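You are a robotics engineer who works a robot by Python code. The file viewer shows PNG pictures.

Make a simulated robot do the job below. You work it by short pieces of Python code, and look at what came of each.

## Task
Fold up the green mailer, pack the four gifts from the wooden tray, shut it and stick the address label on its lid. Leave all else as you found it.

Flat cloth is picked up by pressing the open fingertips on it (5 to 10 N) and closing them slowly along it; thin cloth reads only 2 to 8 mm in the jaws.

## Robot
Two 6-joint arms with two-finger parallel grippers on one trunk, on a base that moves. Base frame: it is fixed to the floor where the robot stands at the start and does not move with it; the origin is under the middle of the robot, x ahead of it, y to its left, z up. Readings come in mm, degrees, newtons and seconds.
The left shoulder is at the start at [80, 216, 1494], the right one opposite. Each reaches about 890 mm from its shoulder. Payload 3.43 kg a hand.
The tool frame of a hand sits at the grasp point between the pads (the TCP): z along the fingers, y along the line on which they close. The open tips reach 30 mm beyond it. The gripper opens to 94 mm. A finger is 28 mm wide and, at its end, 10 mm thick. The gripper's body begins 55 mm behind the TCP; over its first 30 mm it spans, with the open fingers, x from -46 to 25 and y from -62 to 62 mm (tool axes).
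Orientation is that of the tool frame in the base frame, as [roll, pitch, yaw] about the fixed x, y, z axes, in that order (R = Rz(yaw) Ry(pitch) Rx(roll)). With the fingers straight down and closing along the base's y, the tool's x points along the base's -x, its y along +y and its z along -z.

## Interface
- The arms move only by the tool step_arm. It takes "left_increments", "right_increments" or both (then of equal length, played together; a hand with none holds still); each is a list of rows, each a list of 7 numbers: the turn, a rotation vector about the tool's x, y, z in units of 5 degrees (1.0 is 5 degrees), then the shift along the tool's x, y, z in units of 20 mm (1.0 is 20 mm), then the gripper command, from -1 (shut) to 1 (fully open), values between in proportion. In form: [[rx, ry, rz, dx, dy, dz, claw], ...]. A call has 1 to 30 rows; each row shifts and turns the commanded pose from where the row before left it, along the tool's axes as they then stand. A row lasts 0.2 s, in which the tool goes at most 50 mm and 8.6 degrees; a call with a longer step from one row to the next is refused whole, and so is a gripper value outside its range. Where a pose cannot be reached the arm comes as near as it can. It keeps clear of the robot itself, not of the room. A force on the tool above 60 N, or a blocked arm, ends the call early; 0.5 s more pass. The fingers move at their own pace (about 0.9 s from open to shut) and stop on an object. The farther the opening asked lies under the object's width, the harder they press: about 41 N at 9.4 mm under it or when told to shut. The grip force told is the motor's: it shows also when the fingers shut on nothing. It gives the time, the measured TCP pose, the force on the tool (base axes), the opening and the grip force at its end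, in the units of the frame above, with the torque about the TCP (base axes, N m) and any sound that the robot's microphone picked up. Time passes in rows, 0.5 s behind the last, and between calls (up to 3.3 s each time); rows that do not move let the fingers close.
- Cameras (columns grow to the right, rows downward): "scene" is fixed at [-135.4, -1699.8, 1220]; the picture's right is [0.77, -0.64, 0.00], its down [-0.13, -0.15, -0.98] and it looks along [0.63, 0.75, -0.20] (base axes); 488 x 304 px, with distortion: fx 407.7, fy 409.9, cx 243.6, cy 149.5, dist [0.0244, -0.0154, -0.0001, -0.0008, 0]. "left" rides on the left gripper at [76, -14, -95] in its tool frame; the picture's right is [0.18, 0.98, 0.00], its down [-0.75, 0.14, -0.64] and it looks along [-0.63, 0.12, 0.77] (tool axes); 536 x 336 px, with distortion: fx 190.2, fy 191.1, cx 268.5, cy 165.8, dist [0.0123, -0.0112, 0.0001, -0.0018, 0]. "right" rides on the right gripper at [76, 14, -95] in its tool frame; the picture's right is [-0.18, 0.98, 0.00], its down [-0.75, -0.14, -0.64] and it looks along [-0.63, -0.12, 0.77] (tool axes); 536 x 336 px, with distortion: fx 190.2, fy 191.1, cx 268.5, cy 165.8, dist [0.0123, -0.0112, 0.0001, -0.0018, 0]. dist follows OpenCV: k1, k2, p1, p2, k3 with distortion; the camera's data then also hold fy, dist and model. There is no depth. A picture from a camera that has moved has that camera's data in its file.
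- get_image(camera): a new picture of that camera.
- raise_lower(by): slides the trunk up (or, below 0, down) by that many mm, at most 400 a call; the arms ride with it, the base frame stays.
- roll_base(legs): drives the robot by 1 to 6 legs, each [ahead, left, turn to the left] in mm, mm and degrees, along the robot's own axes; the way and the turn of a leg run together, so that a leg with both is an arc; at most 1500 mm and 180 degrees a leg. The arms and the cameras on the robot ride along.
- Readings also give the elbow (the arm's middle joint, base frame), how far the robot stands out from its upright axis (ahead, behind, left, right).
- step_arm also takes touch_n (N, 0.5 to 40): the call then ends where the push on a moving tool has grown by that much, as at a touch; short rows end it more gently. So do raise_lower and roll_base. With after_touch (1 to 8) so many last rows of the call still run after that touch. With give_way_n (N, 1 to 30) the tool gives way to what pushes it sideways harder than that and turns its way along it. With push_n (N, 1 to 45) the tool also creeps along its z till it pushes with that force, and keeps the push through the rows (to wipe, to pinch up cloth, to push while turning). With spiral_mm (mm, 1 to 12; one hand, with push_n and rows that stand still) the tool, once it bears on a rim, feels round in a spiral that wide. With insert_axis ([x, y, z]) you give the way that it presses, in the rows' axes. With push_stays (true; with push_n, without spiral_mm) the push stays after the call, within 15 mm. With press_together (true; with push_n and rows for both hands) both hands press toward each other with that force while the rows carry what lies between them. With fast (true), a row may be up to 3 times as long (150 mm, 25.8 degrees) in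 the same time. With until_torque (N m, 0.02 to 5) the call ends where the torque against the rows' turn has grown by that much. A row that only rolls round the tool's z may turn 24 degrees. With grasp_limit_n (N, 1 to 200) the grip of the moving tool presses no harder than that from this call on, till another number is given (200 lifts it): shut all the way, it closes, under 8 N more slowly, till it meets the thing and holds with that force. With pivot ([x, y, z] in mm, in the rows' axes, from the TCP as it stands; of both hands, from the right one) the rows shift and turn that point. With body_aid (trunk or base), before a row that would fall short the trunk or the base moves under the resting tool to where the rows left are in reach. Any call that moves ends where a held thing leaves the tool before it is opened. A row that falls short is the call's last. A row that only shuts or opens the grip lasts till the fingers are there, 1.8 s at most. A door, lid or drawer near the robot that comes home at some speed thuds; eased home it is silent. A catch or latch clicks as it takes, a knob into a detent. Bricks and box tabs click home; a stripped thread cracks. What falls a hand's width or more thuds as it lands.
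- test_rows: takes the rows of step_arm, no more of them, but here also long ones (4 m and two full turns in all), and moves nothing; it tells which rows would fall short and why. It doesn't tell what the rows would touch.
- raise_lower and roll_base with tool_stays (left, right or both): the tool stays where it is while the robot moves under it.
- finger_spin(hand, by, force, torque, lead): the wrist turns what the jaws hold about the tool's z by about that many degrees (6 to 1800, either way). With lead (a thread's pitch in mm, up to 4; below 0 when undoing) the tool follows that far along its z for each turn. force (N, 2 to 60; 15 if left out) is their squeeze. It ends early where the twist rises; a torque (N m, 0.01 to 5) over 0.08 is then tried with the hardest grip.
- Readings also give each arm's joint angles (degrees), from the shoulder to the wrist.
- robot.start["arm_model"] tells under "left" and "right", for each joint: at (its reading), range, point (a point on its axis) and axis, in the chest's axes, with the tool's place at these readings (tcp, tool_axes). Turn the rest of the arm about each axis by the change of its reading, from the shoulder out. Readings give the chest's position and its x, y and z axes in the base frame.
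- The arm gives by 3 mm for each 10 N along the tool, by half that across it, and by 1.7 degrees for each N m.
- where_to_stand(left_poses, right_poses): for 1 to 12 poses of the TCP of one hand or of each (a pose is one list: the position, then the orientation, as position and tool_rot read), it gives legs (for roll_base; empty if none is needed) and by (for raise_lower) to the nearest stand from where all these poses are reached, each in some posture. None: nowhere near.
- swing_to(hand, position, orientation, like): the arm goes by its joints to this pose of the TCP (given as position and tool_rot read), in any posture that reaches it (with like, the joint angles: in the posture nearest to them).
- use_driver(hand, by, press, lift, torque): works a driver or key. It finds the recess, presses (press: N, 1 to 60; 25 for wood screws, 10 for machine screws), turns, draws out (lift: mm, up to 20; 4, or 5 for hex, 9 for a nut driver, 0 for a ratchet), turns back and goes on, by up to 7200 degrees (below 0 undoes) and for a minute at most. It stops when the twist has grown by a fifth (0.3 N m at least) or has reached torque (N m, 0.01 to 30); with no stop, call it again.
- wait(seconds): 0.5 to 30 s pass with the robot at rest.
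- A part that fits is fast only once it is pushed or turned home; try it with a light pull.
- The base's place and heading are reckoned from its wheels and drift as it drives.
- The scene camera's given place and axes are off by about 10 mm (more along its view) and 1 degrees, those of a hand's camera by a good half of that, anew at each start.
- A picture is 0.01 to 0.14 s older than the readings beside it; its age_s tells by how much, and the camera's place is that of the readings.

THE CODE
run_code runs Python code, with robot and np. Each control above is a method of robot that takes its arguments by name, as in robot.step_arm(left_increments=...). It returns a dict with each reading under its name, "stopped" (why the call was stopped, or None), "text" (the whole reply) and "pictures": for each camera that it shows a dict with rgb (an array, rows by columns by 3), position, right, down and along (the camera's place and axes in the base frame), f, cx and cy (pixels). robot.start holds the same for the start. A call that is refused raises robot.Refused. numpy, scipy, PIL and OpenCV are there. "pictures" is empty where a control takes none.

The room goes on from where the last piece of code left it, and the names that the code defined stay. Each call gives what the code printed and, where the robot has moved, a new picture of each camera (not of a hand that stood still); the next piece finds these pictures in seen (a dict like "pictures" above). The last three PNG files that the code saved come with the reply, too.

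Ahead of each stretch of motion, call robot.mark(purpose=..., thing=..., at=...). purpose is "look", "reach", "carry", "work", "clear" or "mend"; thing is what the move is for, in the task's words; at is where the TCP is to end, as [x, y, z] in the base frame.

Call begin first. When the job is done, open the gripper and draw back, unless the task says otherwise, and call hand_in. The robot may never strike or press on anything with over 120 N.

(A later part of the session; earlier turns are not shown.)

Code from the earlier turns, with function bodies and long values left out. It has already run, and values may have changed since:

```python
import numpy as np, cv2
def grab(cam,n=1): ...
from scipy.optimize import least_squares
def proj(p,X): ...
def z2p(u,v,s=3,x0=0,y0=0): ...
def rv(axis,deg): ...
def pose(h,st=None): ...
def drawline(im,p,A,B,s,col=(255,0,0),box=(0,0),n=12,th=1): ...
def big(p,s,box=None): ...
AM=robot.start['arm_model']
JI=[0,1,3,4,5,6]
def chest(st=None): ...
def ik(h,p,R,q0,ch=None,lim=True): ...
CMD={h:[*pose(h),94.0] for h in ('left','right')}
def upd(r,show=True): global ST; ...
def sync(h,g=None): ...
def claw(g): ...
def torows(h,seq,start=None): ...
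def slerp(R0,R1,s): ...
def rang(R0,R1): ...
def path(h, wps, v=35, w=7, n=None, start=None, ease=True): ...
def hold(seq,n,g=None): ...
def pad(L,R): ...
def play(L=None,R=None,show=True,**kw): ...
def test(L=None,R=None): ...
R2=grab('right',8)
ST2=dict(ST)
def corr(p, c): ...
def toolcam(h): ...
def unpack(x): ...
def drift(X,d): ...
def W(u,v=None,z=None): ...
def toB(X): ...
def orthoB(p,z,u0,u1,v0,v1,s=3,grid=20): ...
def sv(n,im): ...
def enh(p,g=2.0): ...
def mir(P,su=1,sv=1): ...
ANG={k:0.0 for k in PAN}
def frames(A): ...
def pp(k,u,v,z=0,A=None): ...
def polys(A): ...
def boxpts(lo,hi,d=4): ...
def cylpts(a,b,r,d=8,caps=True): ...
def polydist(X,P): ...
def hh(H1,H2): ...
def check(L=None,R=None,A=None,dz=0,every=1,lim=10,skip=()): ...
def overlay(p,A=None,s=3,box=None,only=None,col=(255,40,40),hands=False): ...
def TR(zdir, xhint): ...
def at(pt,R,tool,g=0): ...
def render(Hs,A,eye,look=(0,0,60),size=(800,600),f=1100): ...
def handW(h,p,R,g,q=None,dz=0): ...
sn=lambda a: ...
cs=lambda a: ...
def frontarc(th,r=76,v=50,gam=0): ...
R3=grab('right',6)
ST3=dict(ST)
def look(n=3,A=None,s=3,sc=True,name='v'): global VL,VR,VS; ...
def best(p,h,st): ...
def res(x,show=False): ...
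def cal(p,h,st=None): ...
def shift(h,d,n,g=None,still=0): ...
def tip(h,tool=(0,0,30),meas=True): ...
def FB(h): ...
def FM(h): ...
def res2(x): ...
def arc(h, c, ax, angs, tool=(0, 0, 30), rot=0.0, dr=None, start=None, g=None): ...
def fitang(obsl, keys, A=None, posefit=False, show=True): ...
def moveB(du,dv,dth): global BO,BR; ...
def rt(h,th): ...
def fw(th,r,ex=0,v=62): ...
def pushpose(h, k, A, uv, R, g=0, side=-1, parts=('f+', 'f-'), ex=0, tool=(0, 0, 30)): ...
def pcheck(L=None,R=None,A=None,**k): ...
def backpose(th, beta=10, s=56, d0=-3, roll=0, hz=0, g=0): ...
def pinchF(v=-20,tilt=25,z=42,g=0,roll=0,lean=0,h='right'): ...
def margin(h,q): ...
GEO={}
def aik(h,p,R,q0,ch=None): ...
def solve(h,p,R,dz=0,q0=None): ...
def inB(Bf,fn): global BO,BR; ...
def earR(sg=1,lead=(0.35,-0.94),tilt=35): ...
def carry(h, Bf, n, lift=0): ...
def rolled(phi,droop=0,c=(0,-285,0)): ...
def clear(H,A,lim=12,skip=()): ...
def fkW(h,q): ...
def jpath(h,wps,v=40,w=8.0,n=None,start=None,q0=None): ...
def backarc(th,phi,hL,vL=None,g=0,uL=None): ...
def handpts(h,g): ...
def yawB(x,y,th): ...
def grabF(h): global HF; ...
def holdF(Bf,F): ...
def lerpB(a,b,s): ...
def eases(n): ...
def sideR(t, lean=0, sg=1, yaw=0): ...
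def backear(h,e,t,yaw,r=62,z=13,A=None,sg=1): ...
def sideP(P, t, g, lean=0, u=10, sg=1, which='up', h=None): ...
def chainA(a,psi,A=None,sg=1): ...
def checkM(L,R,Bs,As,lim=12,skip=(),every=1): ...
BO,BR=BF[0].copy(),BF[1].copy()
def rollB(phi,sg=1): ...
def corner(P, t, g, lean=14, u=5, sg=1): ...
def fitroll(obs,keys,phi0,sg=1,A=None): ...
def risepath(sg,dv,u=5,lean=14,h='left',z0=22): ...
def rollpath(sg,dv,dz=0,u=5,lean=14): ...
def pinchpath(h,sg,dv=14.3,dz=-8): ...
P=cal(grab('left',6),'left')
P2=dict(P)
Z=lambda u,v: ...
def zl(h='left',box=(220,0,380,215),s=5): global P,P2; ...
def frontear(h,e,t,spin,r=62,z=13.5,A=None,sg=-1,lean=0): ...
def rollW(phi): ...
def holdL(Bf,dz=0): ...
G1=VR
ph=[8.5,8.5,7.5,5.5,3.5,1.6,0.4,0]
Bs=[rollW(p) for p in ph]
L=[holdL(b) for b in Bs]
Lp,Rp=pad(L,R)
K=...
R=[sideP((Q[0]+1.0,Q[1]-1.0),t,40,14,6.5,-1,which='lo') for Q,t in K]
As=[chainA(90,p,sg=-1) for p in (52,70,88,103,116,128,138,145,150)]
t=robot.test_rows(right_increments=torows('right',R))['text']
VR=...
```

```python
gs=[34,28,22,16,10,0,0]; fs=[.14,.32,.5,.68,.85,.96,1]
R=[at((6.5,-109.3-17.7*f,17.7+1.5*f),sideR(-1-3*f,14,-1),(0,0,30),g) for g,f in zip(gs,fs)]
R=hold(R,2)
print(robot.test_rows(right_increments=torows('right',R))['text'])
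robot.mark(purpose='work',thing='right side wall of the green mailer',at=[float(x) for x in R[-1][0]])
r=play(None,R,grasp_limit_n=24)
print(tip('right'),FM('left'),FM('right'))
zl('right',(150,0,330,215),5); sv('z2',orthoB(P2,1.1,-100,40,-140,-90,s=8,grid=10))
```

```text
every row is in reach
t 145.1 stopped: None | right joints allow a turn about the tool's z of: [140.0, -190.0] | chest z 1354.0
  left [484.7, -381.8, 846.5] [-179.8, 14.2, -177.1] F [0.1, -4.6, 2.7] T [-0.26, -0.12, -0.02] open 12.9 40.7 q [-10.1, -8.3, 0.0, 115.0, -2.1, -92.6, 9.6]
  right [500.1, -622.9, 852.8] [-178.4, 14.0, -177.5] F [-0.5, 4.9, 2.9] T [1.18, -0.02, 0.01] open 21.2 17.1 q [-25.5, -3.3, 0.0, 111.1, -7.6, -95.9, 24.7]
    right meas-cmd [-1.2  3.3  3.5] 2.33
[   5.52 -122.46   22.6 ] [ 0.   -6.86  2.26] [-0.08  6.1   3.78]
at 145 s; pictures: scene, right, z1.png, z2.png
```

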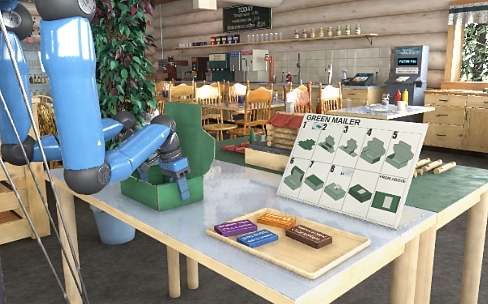

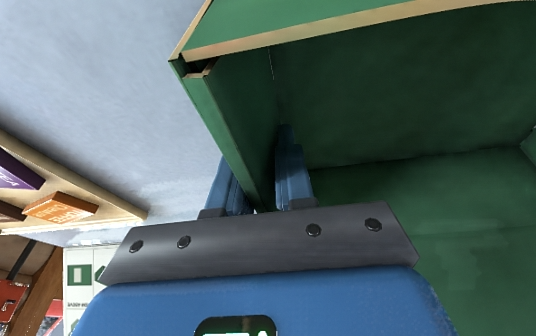

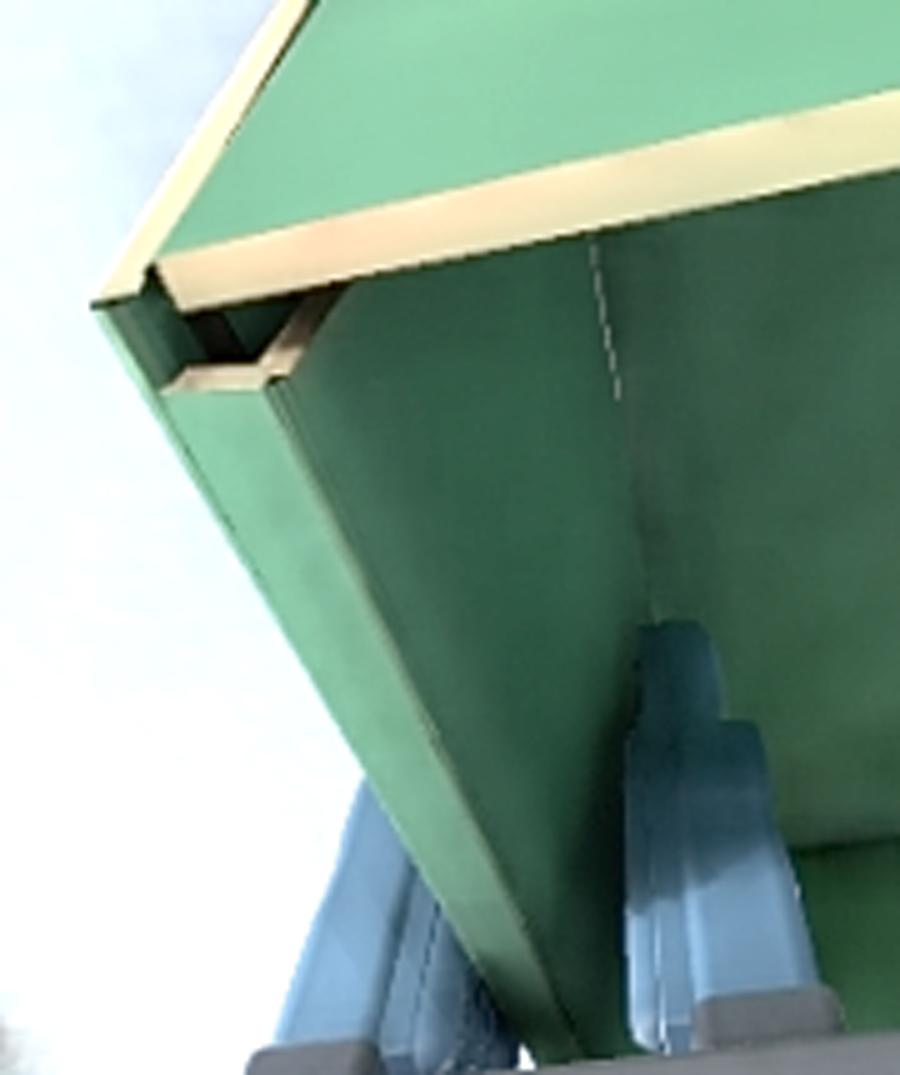

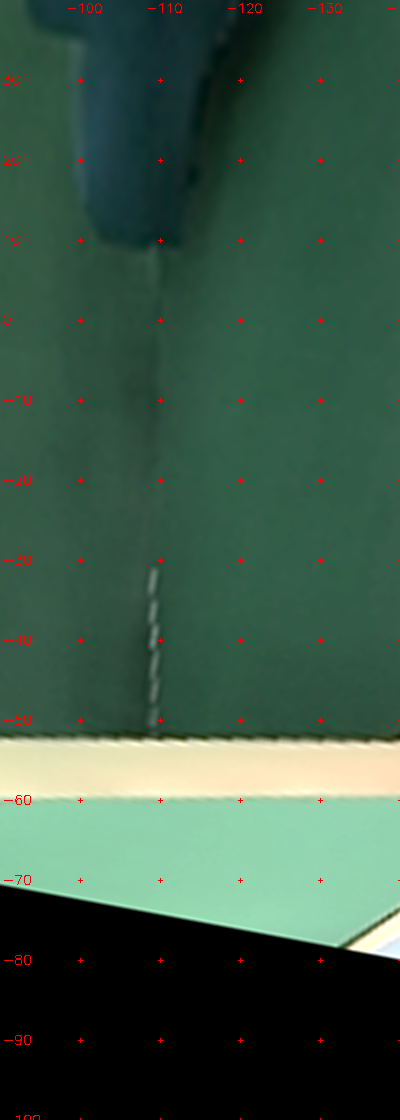

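```python
R=shift('right',(0,0.5,3.5),3,still=2)
r=play(None,R,grasp_limit_n=200)
print(tip('right'),FM('left'),FM('right'))
zl('right',(150,0,330,215),5); sv('z2',orthoB(P2,1.1,-100,40,-140,-90,s=8,grid=10))
```

```text
t 146.3 stopped: None | right joints allow a turn about the tool's z of: [140.0, -190.0] | chest z 1354.0
  left [484.1, -379.5, 846.3] [-179.8, 14.3, -177.2] F [-0.1, 0.5, 3.2] T [-0.17, -0.12, -0.1] open 12.9 41.0 q [-9.9, -8.3, 0.0, 115.0, -2.2, -92.7, 9.3]
  right [499.9, -624.2, 854.4] [-178.0, 14.1, -176.9] F [-0.7, -0.2, 2.4] T [0.96, -0.09, 0.24] open 13.1 40.5 q [-25.6, -3.4, 0.0, 111.6, -8.0, -96.2, 24.2]
    right meas-cmd [-1.3  1.5  1.6] 2.03
[   5.31 -123.89   24.22] [-0.16 -0.66  2.58] [-0.81 -0.48  2.45]
at 146 s; pictures: scene, right, z1.png, z2.png
```

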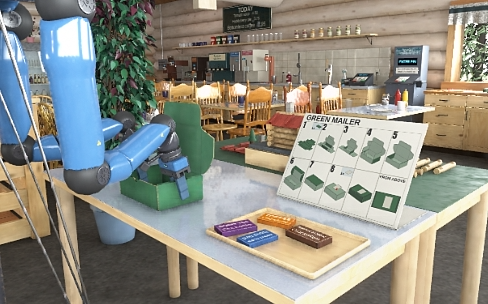

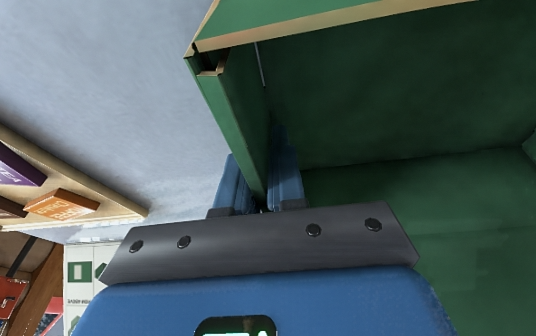

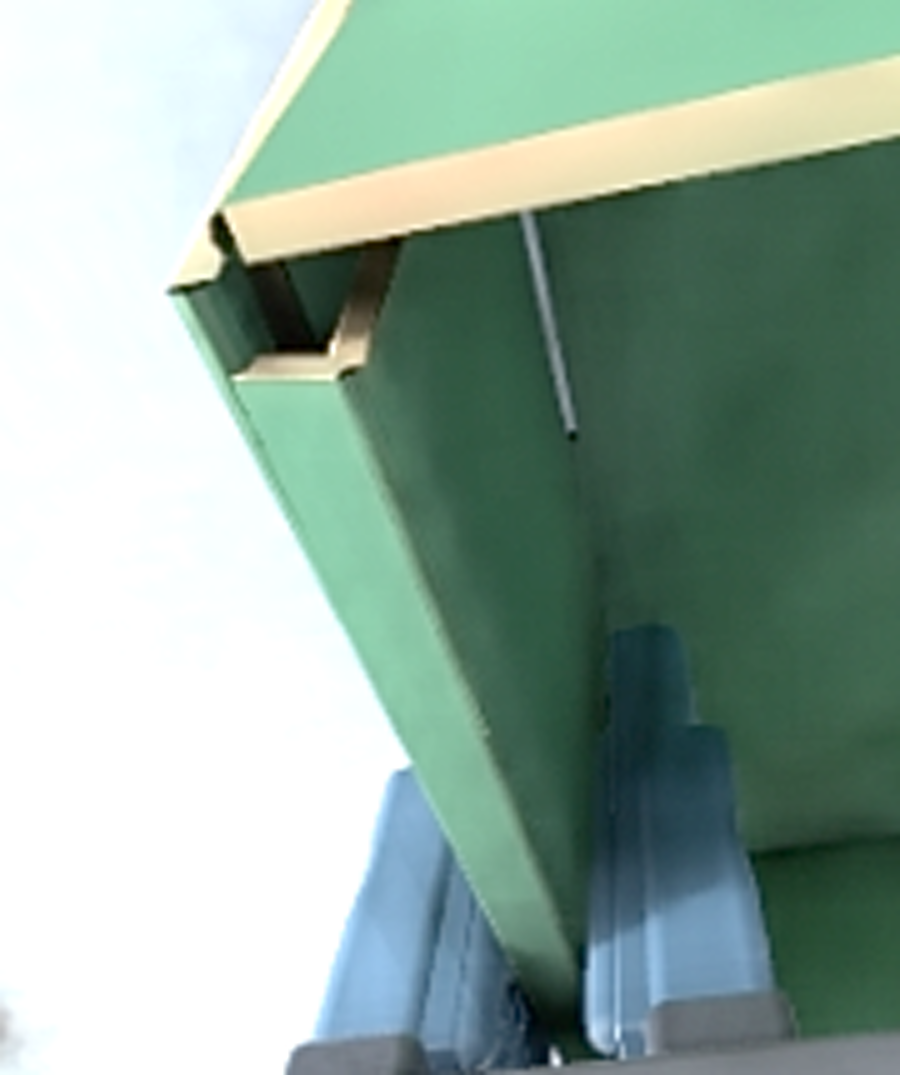

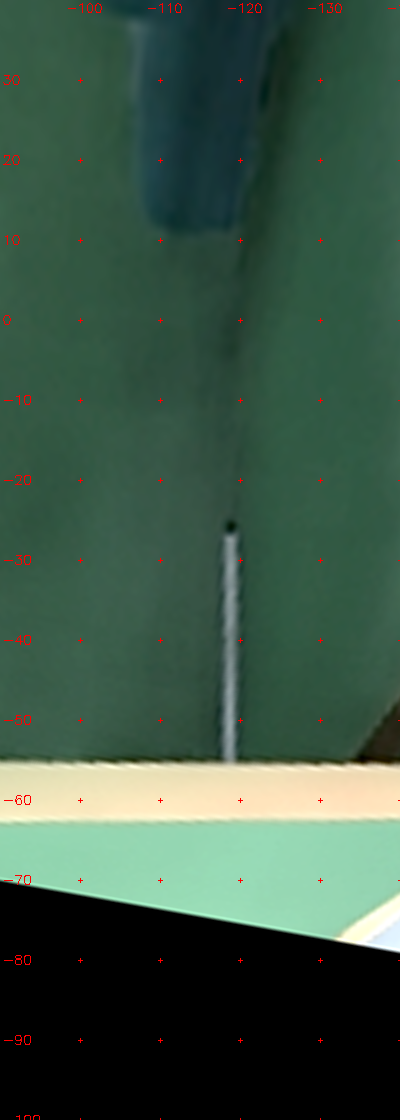

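```python
p,Q,g=CMD['right']
R=hold([(p+[0,0,-z],Q,g) for z in [0.2,1.5,3.5,5.5,7.5]],2)
r=play(None,R,grasp_limit_n=12)
print(tip('right'),FM('left'),FM('right'))
zl('right',(150,0,330,215),5); sv('z2',orthoB(P2,1.1,-100,40,-140,-90,s=8,grid=10))
```

```text
t 147.8 stopped: None | right joints allow a turn about the tool's z of: [140.0, -190.0] / heard: click, click | chest z 1354.1
  left [484.1, -379.6, 846.3] [-180.0, 14.1, -177.1] F [2.0, -0.2, 2.0] T [-0.06, -0.16, -0.12] open 12.9 41.7 q [-10.0, -8.2, 0.0, 114.9, -2.4, -92.7, 9.3]
  right [499.7, -624.6, 851.3] [-176.6, 13.9, -176.9] F [-2.4, -0.7, 10.2] T [0.44, 0.06, 0.14] open 14.6 15.3 q [-26.1, -3.1, 0.0, 110.5, -9.2, -96.3, 24.7]
    right meas-cmd [-1.5  1.1  6. ] 0.64
[   4.98 -125.01   21.13] [ 2.5  -0.48  3.08] [-2.57 -0.81  9.78]
at 148 s; pictures: scene, right, z1.png, z2.png
```

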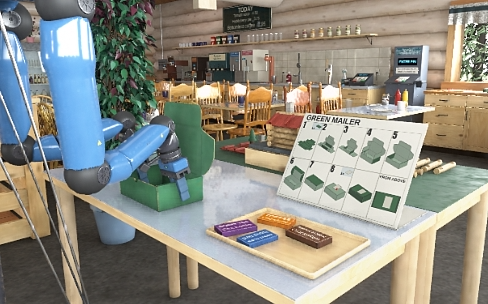

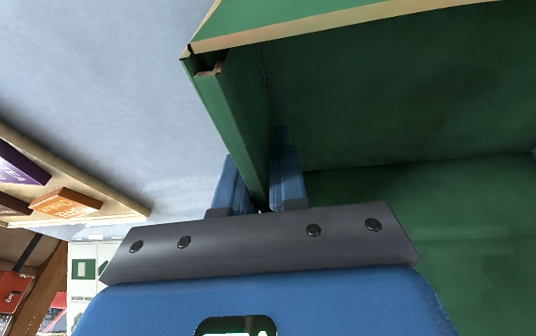

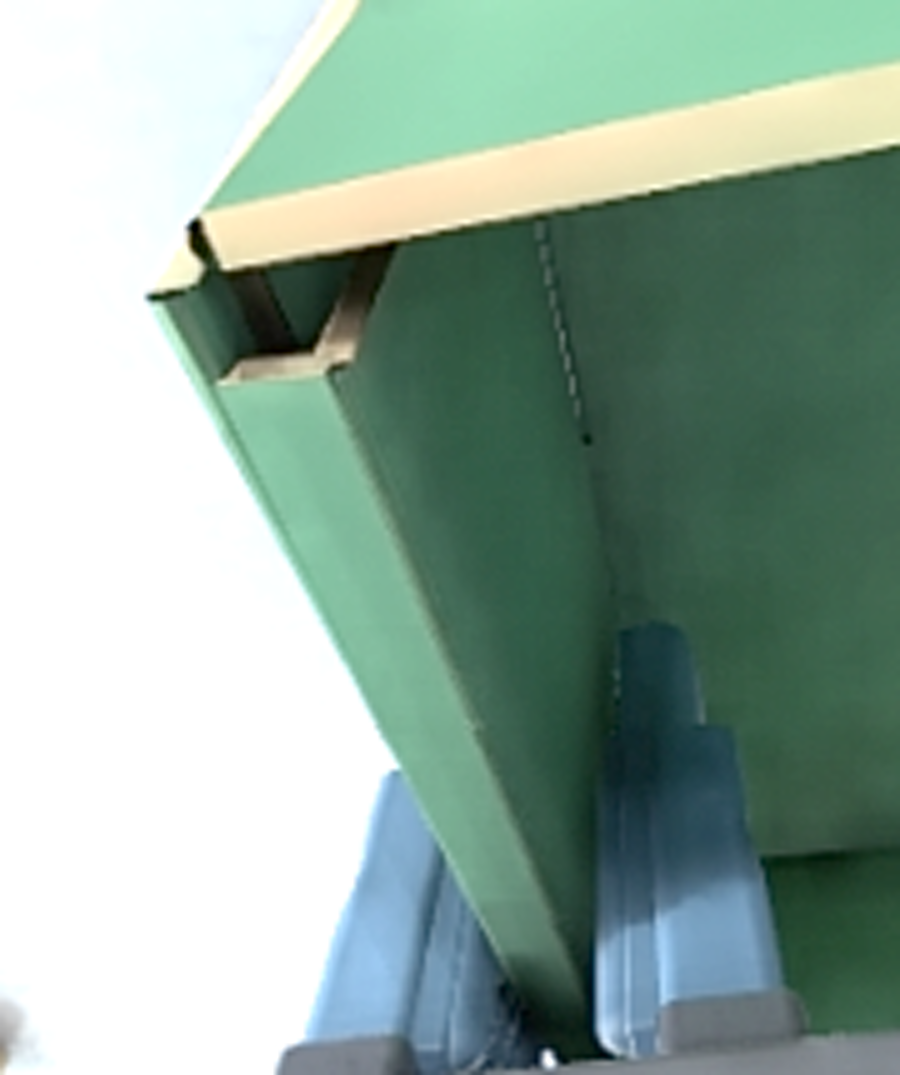

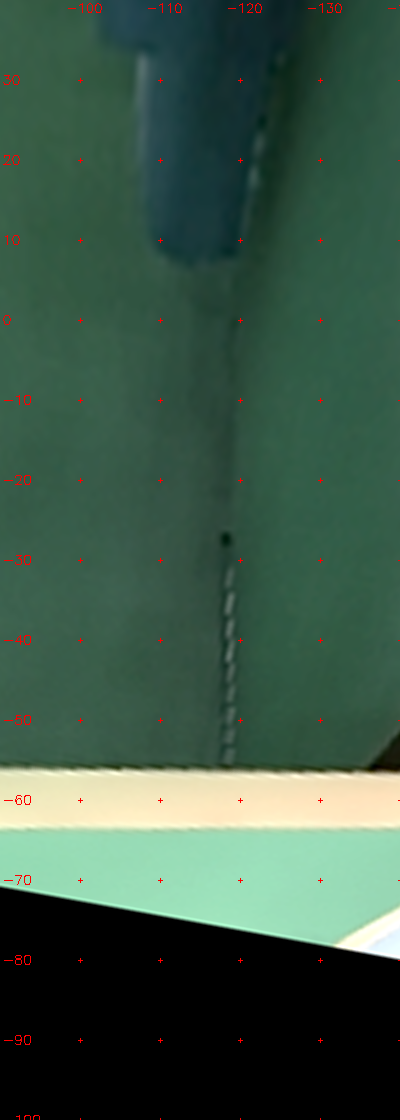

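```python
ANG.update(Ro=90,Rs=90,Ri=90)
p,Q,g=CMD['right']
robot.mark(purpose='clear',thing='right side wall of the green mailer',at=[float(x) for x in p])
r=play(None,[(p,Q,36)],grasp_limit_n=200)
print(tip('right'),FB('left'),FB('right'))
zl('right',(150,0,330,215),5); sv('z2',orthoB(P2,1.1,-100,40,-140,-90,s=8,grid=10))
```

```text
t 149.5 stopped: None | right joints allow a turn about the tool's z of: [140.0, -190.0] / heard: click, click | chest z 1354.0
  left [483.9, -379.3, 846.3] [-179.9, 14.2, -177.1] F [0.2, 1.8, 3.9] T [0.0, -0.31, -0.05] open 12.9 42.1 q [-10.0, -8.3, 0.0, 115.1, -2.4, -92.7, 9.5]
  right [500.2, -623.4, 851.0] [-177.2, 14.1, -176.6] F [-0.2, -0.6, 0.4] T [-0.01, -0.01, 0.03] open 36.3 0.1 q [-25.8, -3.3, 0.0, 110.8, -8.6, -96.0, 24.3]
    right meas-cmd [-1.   2.3  5.7] 1.36
[   5.66 -123.48   20.84] [0.29 1.79 3.9 ] [-0.23 -0.59  0.4 ]
at 150 s; pictures: scene, right, z1.png, z2.png
```

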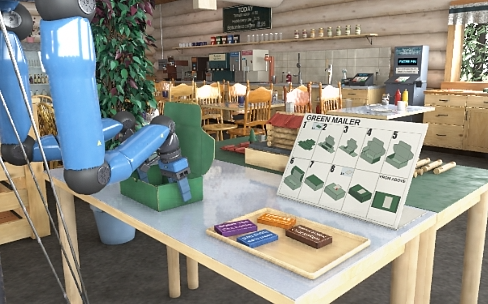

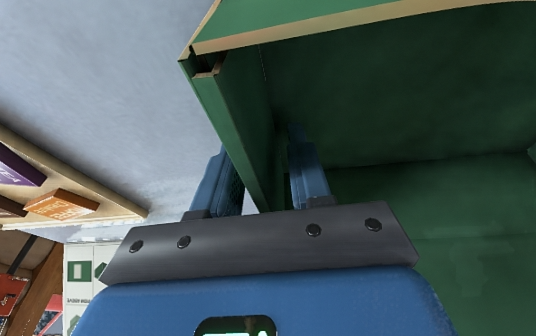

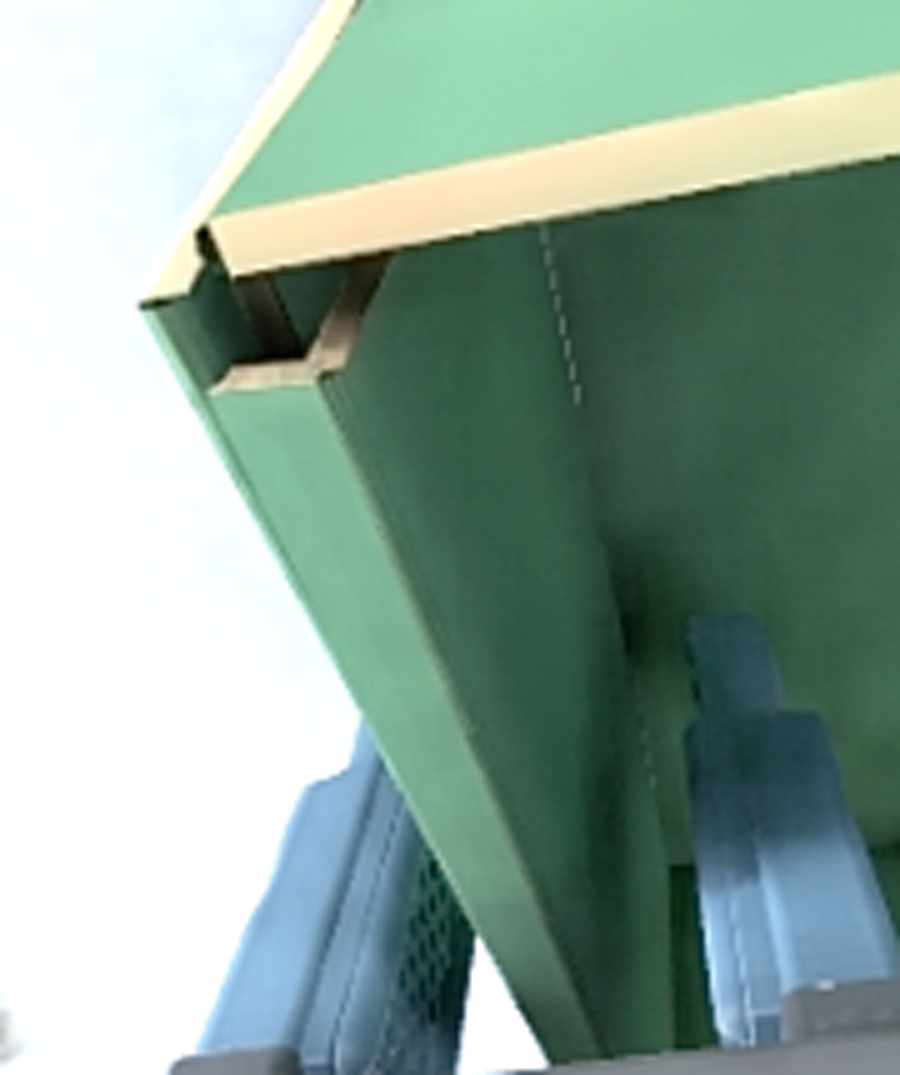

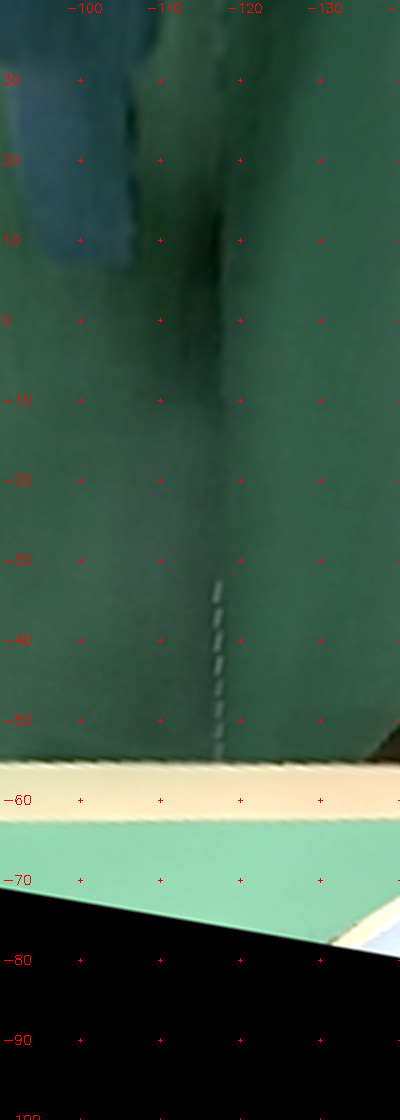

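```python
G2=P
VS=cal(grab('scene',6),'scene')
sv('z1',big(VS,9,(200,200,378,285)))
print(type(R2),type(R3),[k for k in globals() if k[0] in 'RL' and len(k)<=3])
c2=cal(R2,'right',ST2); c3=cal(R3,'right',ST3)
print(c2['position'],c3['position'],ST2['robot x, y, heading'],ST3['robot x, y, heading'])
sv('z2',big(c2,3)); sv('z3',big(c3,3))
```

```text
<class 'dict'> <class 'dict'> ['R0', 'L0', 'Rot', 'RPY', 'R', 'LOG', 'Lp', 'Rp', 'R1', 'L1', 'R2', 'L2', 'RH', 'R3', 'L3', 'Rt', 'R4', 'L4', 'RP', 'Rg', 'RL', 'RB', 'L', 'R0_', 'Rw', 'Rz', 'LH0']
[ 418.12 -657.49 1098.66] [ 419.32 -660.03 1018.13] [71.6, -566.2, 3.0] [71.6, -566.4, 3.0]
at 150 s; pictures: z1.png, z2.png, z3.png
```

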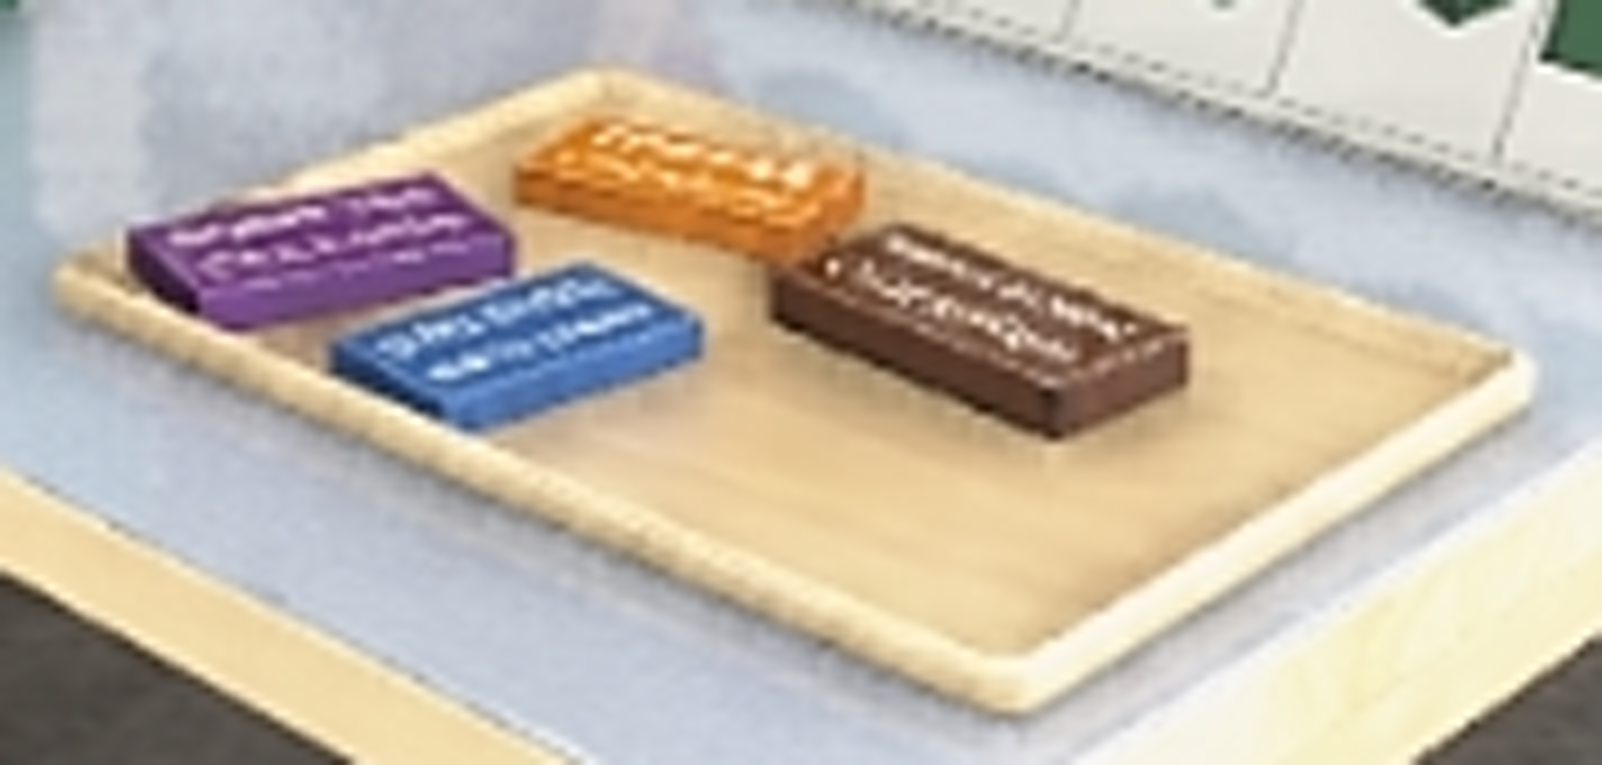

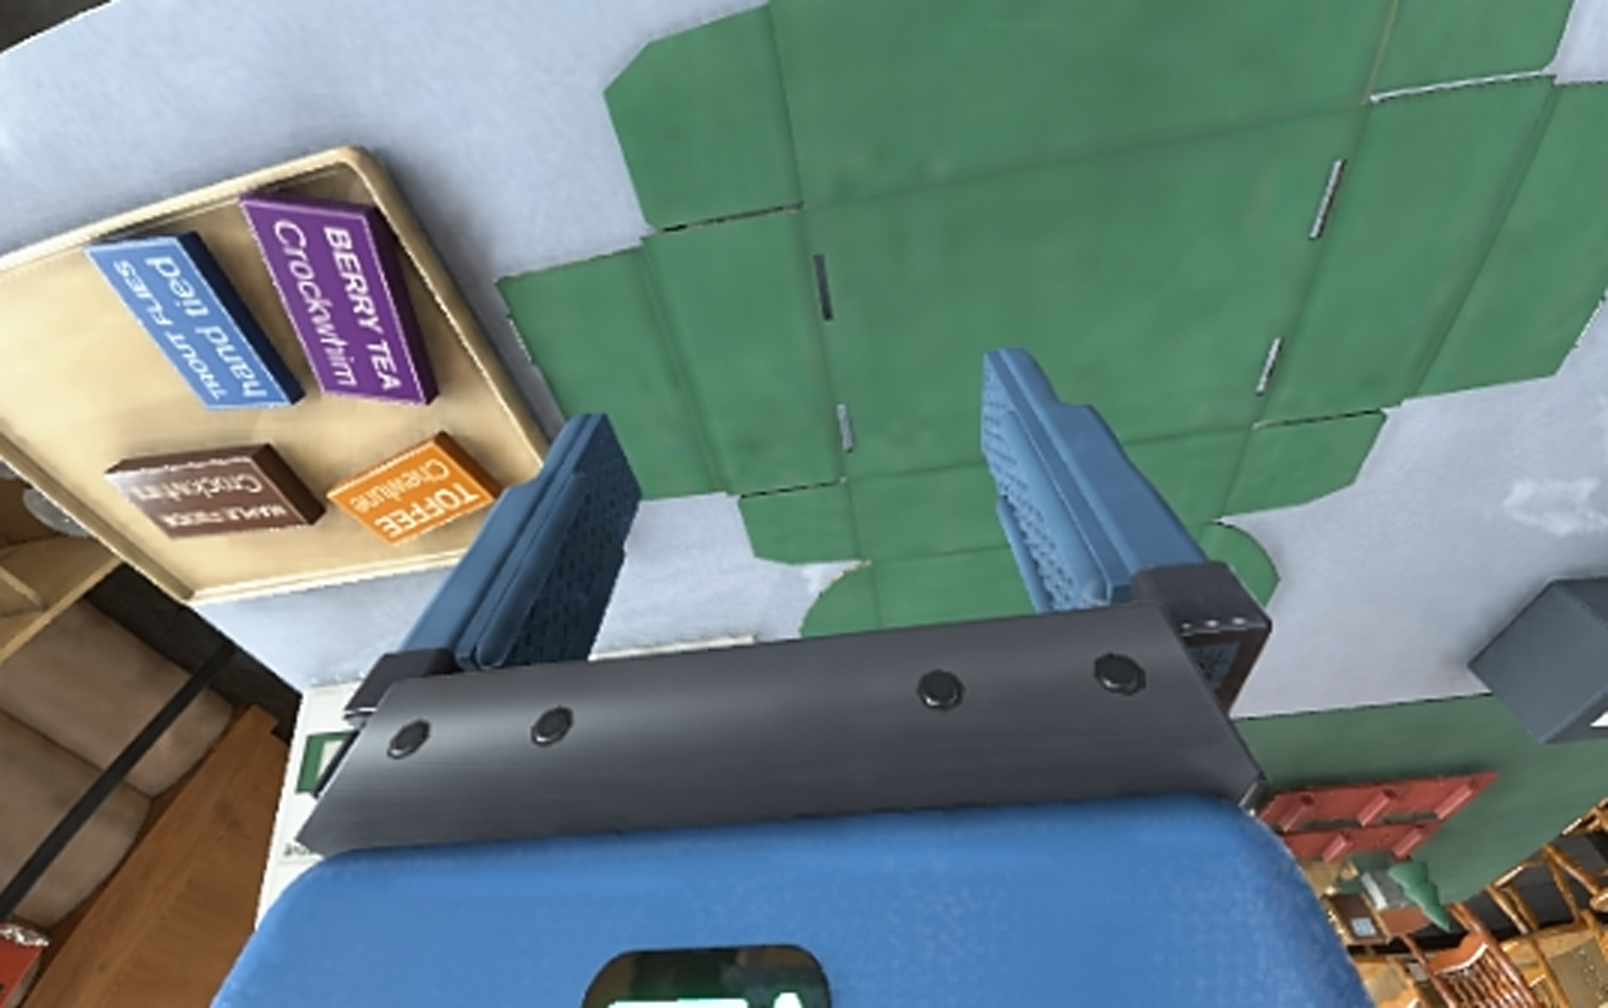

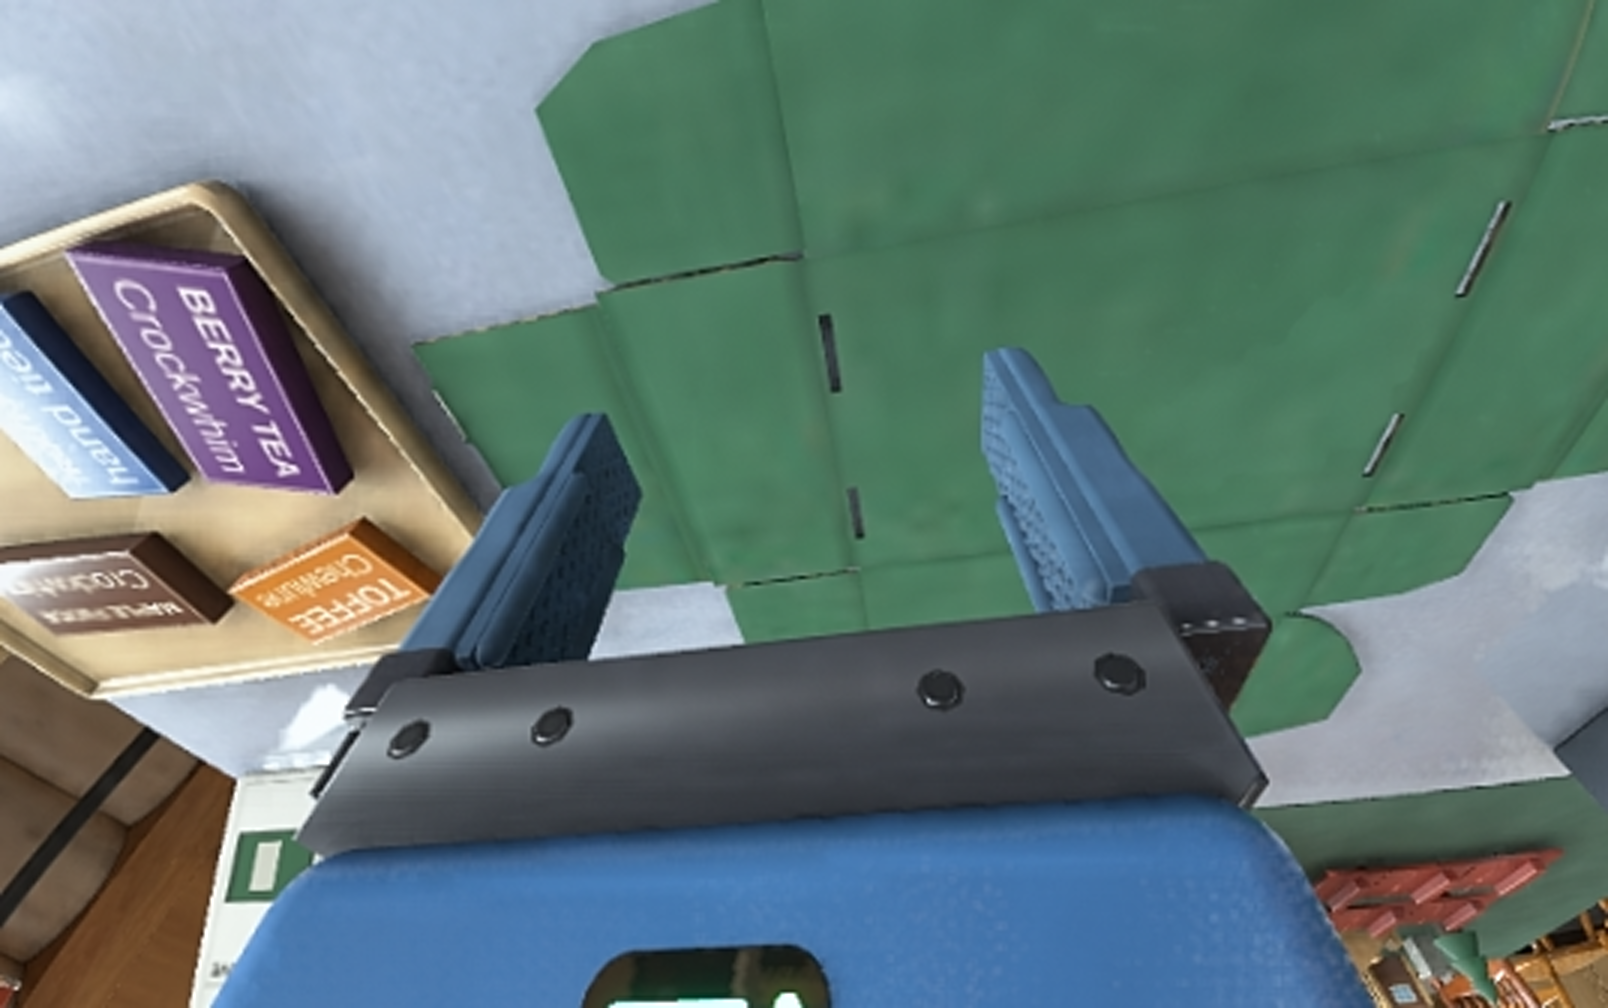

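```python
S9=lambda u,v:z2p(u,v,9,200,200)
OB={'purple':[(c2,-1,-1,1,(240,200)),(c2,-1,1,1,(363,216)),(c2,1,1,1,(425,404)),(c2,1,-1,1,(320,393)),(c2,-1,1,0,(378,206)),(c2,1,1,0,(438,394)),(c3,-1,-1,1,(65,252)),(c3,-1,1,1,(222,273)),(c3,1,1,1,(335,494)),(c3,1,-1,1,(207,482)),(c3,-1,1,0,(245,256)),(c3,1,1,0,(353,477)),(G1,-1,1,1,(397,250)),(G1,1,-1,1,(172,829)),(G1,-1,1,0,(368,223)),
 (VS,-1,1,1,(128,225)),(VS,1,1,1,(432,172)),(VS,1,-1,1,(515,238)),(VS,-1,-1,1,(197,292)),(VS,1,-1,0,(515,275))],
'blue':[(c2,-1,-1,1,(85,246)),(c2,-1,1,1,(177,236)),(c2,1,1,1,(290,406)),(c2,1,-1,1,(205,407)),(c2,-1,1,0,(196,232)),(c2,1,1,0,(305,397)),(c3,1,1,1,(170,492)),(c3,1,-1,1,(70,498)),(c3,1,1,0,(189,477)),(c3,-1,1,0,(28,290)),
 (VS,-1,1,1,(330,340)),(VS,1,1,1,(590,260)),(VS,1,-1,1,(705,318)),(VS,-1,-1,1,(445,400)),(VS,1,-1,0,(705,355))],
'orange':[(c2,-1,1,1,(432,443)),(c2,-1,-1,1,(328,496)),(c2,1,-1,1,(392,547)),(c2,-1,1,0,(441,432)),(c3,-1,1,1,(347,530)),(c3,-1,-1,1,(230,590)),(c3,1,-1,1,(316,643)),(c3,-1,1,0,(362,518)),
 (VS,-1,1,1,(515,168)),(VS,1,1,1,(590,115)),(VS,1,-1,1,(865,170)),(VS,-1,-1,1,(790,228)),(VS,-1,1,0,(515,205))],
'brown':[(c2,-1,1,1,(250,455)),(c2,1,1,1,(310,526)),(c2,1,-1,1,(168,540)),(c2,-1,-1,1,(105,470)),(c2,-1,1,0,(272,444)),(c2,1,1,0,(326,513)),(c3,-1,1,1,(132,548)),(c3,1,1,1,(213,624)),(c3,1,-1,1,(50,635)),(c3,-1,1,0,(157,533)),(c3,1,1,0,(234,603)),
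 (VS,-1,1,1,(770,275)),(VS,1,1,1,(888,222)),(VS,1,-1,1,(1190,330)),(VS,-1,-1,1,(1052,392)),(VS,-1,-1,0,(1052,440)),(VS,1,-1,0,(1190,382)),(VS,-1,1,0,(772,322))]}
def gcorner(g,sx,sy,t): return np.array([g[0],g[1],g[6]])+rv((0,0,1),g[2])@np.array([sx*g[3]/2,sy*g[4]/2,t*g[5]])
x0=[525,-905,0,100,55,20, 525,-985,0,100,55,20, 655,-930,0,55,90,20, 650,-1050,0,55,100,20, 805,0,0]
def res(x):
    r=[]
    for i,(k,ob) in enumerate(OB.items()):
        g=[*x[6*i:6*i+6],x[24]]
        for p,sx,sy,t,px in ob:
            r.append(proj(p,gcorner(g,sx,sy,t))[0]-(S9(*px)+x[25:27] if p is VS else z2p(*px)))
    return np.ravel(r)
s=least_squares(res,x0,loss='soft_l1'); x=s.x
GIFT={k:np.r_[x[6*i:6*i+6],x[24]] for i,k in enumerate(OB)}
for k,g in GIFT.items(): print(k,g.round(1))
print(x[25:],np.abs(s.fun).max().round(1),np.sqrt(np.mean(s.fun**2)).round(2))
def drawG(im,p,s,box=(0,0),keys=None):
    for k,g in GIFT.items():
        if keys and k not in keys: continue
        for t in (0,1):
            C=[gcorner(g,a,b,t) for a,b in ((-1,-1),(-1,1),(1,1),(1,-1))]
            for a,b in zip(C,C[1:]+C[:1]): drawline(im,p,a,b,s,(0,255,255) if t else (255,255,0),box)
    return im
sv('z1',drawG(big(c2,6,(0,40,200,210)),c2,6,(0,40,200,210))); sv('z2',drawG(big(G2,6,(0,120,160,260)),G2,6,(0,120,160,260)))
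```

```text
purple [ 497.4 -903.3  -14.3   97.9   53.5   13.1  806.9]
blue [ 497.4 -988.8   -3.7   89.    50.2   10.6  806.9]
orange [ 614.  -935.7   19.3   49.4   92.3   10.6  806.9]
brown [  598.4 -1062.3    -0.8    54.5   104.     13.9   806.9]
[ 2.79 -0.29] 2.2 0.58
at 150 s; pictures: z1.png, z2.png
```

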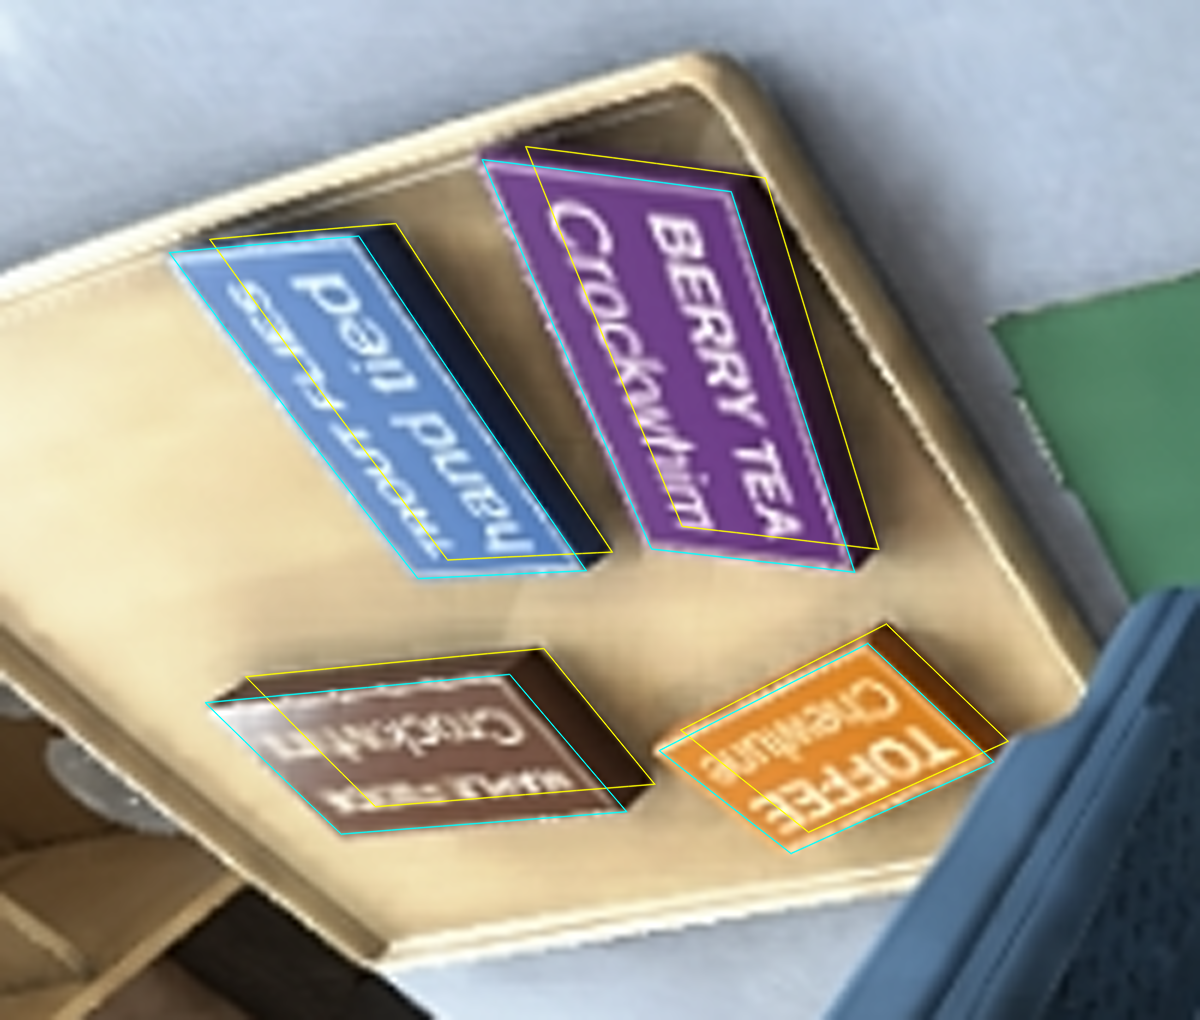

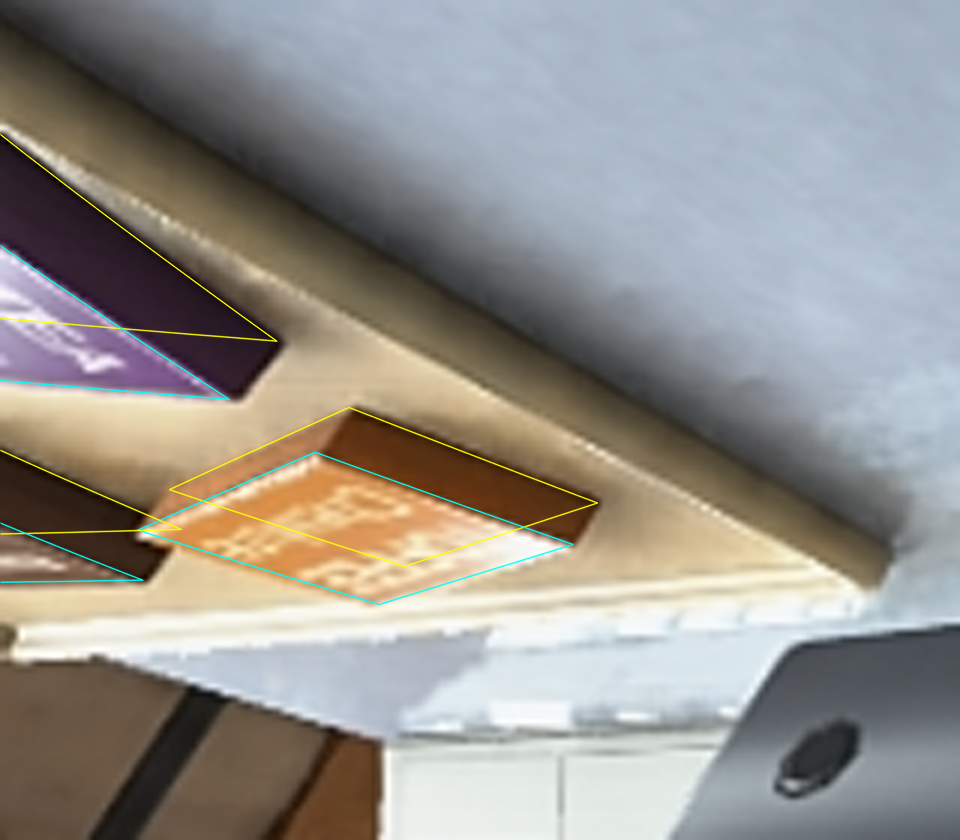

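```python
print(AM['right']['range'], np.linalg.norm(GEO['right']['E']-GEO['right']['S']), np.linalg.norm(GEO['right']['Wp']-GEO['right']['E']),GEO['right']['Lt'])
def downR(yaw,lean=0):
    # fingers down, tool x toward the robot when yaw=0 (world); lean>0: wrist toward the tool's x side
    return rv((0,0,1),yaw)@rv((0,1,0),-lean)@np.diag([-1.,1,-1])
def tipW(X,R,g): return (np.array(X,float)-30*R[:,2],R,g)
def panelpinch(k,A,uv,zdir,xs=1,g=0):
    # jaws across panel k; zdir: direction of the fingers in flat-blank axes (u,v); xs picks the camera's side
    Rk,tk=frames(A)[k]; z=np.array([*zdir,0.]); z/=np.linalg.norm(z); x=xs*np.cross([0,0,1.],z)
    return at(Rk@np.array([*uv,0.])+tk,BR@Rk@np.c_[x,np.cross(z,x),z],(0,0,30),g)
def tuckpose(tau,gam=60,lid=0,g=0,s=40,v=-82,B=88): return panelpinch('tuck',{**ANG,'B':B,'lid':lid,'tuck':tau},(317+s,v),(-cs(gam),sn(gam)),-1,g)
def flappose(sg,e,lid,gam=45,g=0,r=40,hh_=108,B=88,xs=1): return panelpinch('dL' if sg>0 else 'dR',{**ANG,'B':B,'lid':lid,'dL':e,'dR':e},(159.5+hh_,sg*(114+r)),(-sn(gam),-sg*cs(gam)),sg*xs,g)
print('x dirs',(BR.T@tuckpose(0)[1][:,0]).round(2),(BR.T@flappose(1,0,0)[1][:,0]).round(2),(BR.T@flappose(-1,0,0)[1][:,0]).round(2))
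P_={'purple':tipW((497,-903,809),downR(-14),70),'blue':tipW((497,-989,809),downR(-4),70),'orange':tipW((614,-936,809),downR(-70.7),70),'brown':tipW((598,-1062,809),downR(-90.8),70),
 'over':tipW(W(10,-30,105),downR(3),55),'in':tipW(W(10,2,3),downR(3),55)}
for t in (0,55,110): P_['tuck%d'%t]=tuckpose(t)
for e,l in ((0,0),(45,0),(92,5),(92,40)): P_['fR%d_%d'%(e,l)]=flappose(-1,e,l); P_['fL%d_%d'%(e,l)]=flappose(1,e,l)
P_['Lwall']=CMD['left']
for k,p in P_.items():
    h='left' if k[:2] in('fL','Lw') else 'right'
    print(k.ljust(9),*[(lambda q,e:str(np.round(q[JI]).astype(int).tolist())+('!%d'%e if e>0.5 else ''))(*solve(h,p[0],p[1],dz)).ljust(36) for dz in (0,70,140)])
```

```text
[[-107.0, 107.0], [-66.0, 124.0], [0.0, 0.0], [2.0, 147.0], [-164.0, 164.0], [-115.0, 115.0], [-172.0, 172.0]] 364.3327050924745 319.71141674954316 205.00003913143988
x dirs [0.03 0.5  0.87] [ 0.02 -0.71  0.71] [0.02 0.71 0.71]
purple    [24, 1, 105, 0, -106, -7]            [24, 0, 93, 0, -93, -7]              [24, 2, 78, 0, -80, -7]             
blue      [35, 7, 98, 0, -105, -28]            [35, 7, 86, 0, -92, -28]             [35, 9, 70, 0, -79, -28]            
orange    [22, 20, 79, 0, -100, 51]            [22, 21, 65, 0, -87, 51]             [22, 26, 44, 0, -70, 51]            
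brown     [36, 28, 67, 0, -95, 58]             [36, 30, 51, 0, -81, 58]             [36, 43, 12, 0, -56, 58]!6          
over      [-32, 15, 105, 0, -120, 32]!5        [-32, 12, 96, 0, -108, 32]           [-32, 11, 85, 0, -96, 32]           
in        [-36, 14, 87, 0, -102, 36]           [-36, 14, 75, 0, -89, 36]            [-36, 18, 56, 0, -74, 36]           
tuck0     [4, 22, 105, 68, -111, 124]          [4, 17, 99, 64, -106, 113]           [4, 15, 90, 62, -101, 102]          
tuck55    [5, -2, 124, 65, -84, 70]            [5, -6, 115, 67, -78, 58]            [5, -7, 104, 69, -74, 46]           
tuck110   [6, -11, 107, 97, -66, -13]          [6, -9, 93, 102, -68, -26]           [6, -5, 76, 107, -72, -40]          
fR0_0     [8, 19, 101, 52, -118, 109]!2        [8, 16, 93, 48, -110, 100]           [8, 14, 82, 45, -102, 91]           
fL0_0     [18, 22, 97, 53, -124, 102]!8        [18, 19, 89, 48, -117, 92]!1         [18, 18, 77, 44, -108, 82]          
fR45_0    [1, -2, 130, 30, -95, 147]           [1, -7, 122, 31, -83, 140]           [1, -9, 111, 32, -72, 133]          
fL45_0    [16, 0, 128, 39, -101, 137]          [16, -5, 120, 38, -91, 128]          [16, -7, 109, 38, -81, 120]         
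fR92_5    [-35, -9, 134, -27, -84, -150]       [-35, -14, 125, -28, -72, -143]      [-35, -15, 113, -31, -61, -136]     
fL92_5    [-18, -15, 139, -15, -78, -164]      [-18, -20, 129, -16, -64, -160]      [-18, -21, 118, -18, -52, -155]     
fR92_40   [-56, -28, 116, -83, -58, -91]       [-56, -25, 101, -90, -57, -77]       [-56, -20, 84, -98, -58, -62]       
fL92_40   [-33, -37, 120, -87, -35, -87]       [-33, -33, 106, -103, -36, -68]      [-33, -28, 89, -117, -40, -50]      
Lwall     [-10, -8, 114, -2, -93, 10]          [-10, -9, 102, -2, -80, 10]          [-10, -7, 88, -3, -68, 11]
at 150 s; pictures: none, as the robot has not moved
```

```python
p,Q=pose('right')
robot.mark(purpose='clear',thing='right side wall of the green mailer',at=[float(p[0]),float(p[1]),float(p[2]+95)])
r=upd(robot.raise_lower(by=95,tool_stays='left'))
print(tip('right'),tip('left'),FB('left'))
sync('right'); sync('left')
look(sc=True)
```

```text
t 151.5 stopped: None |  | chest z 1445.9
  left [483.9, -379.4, 846.3] [180.0, 14.2, -177.1] F [0.0, 0.2, 5.6] T [-0.02, -0.11, -0.03] open 12.9 41.7 q [-10.1, -8.8, 0.0, 98.7, -2.6, -76.0, 10.3]
  right [499.8, -624.3, 945.7] [-177.2, 14.1, -176.6] F [0.8, 0.1, 0.0] T [-0.01, -0.01, 0.02] open 36.3 0.1 q [-25.8, -3.3, 0.0, 111.1, -8.6, -96.4, 24.2]
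[   5.21 -124.36  115.54] [  2.2  122.44  16.12] [0.01 0.2  5.6 ]
at 151 s; pictures: scene, right, vl.png, vr.png, vs.png
```

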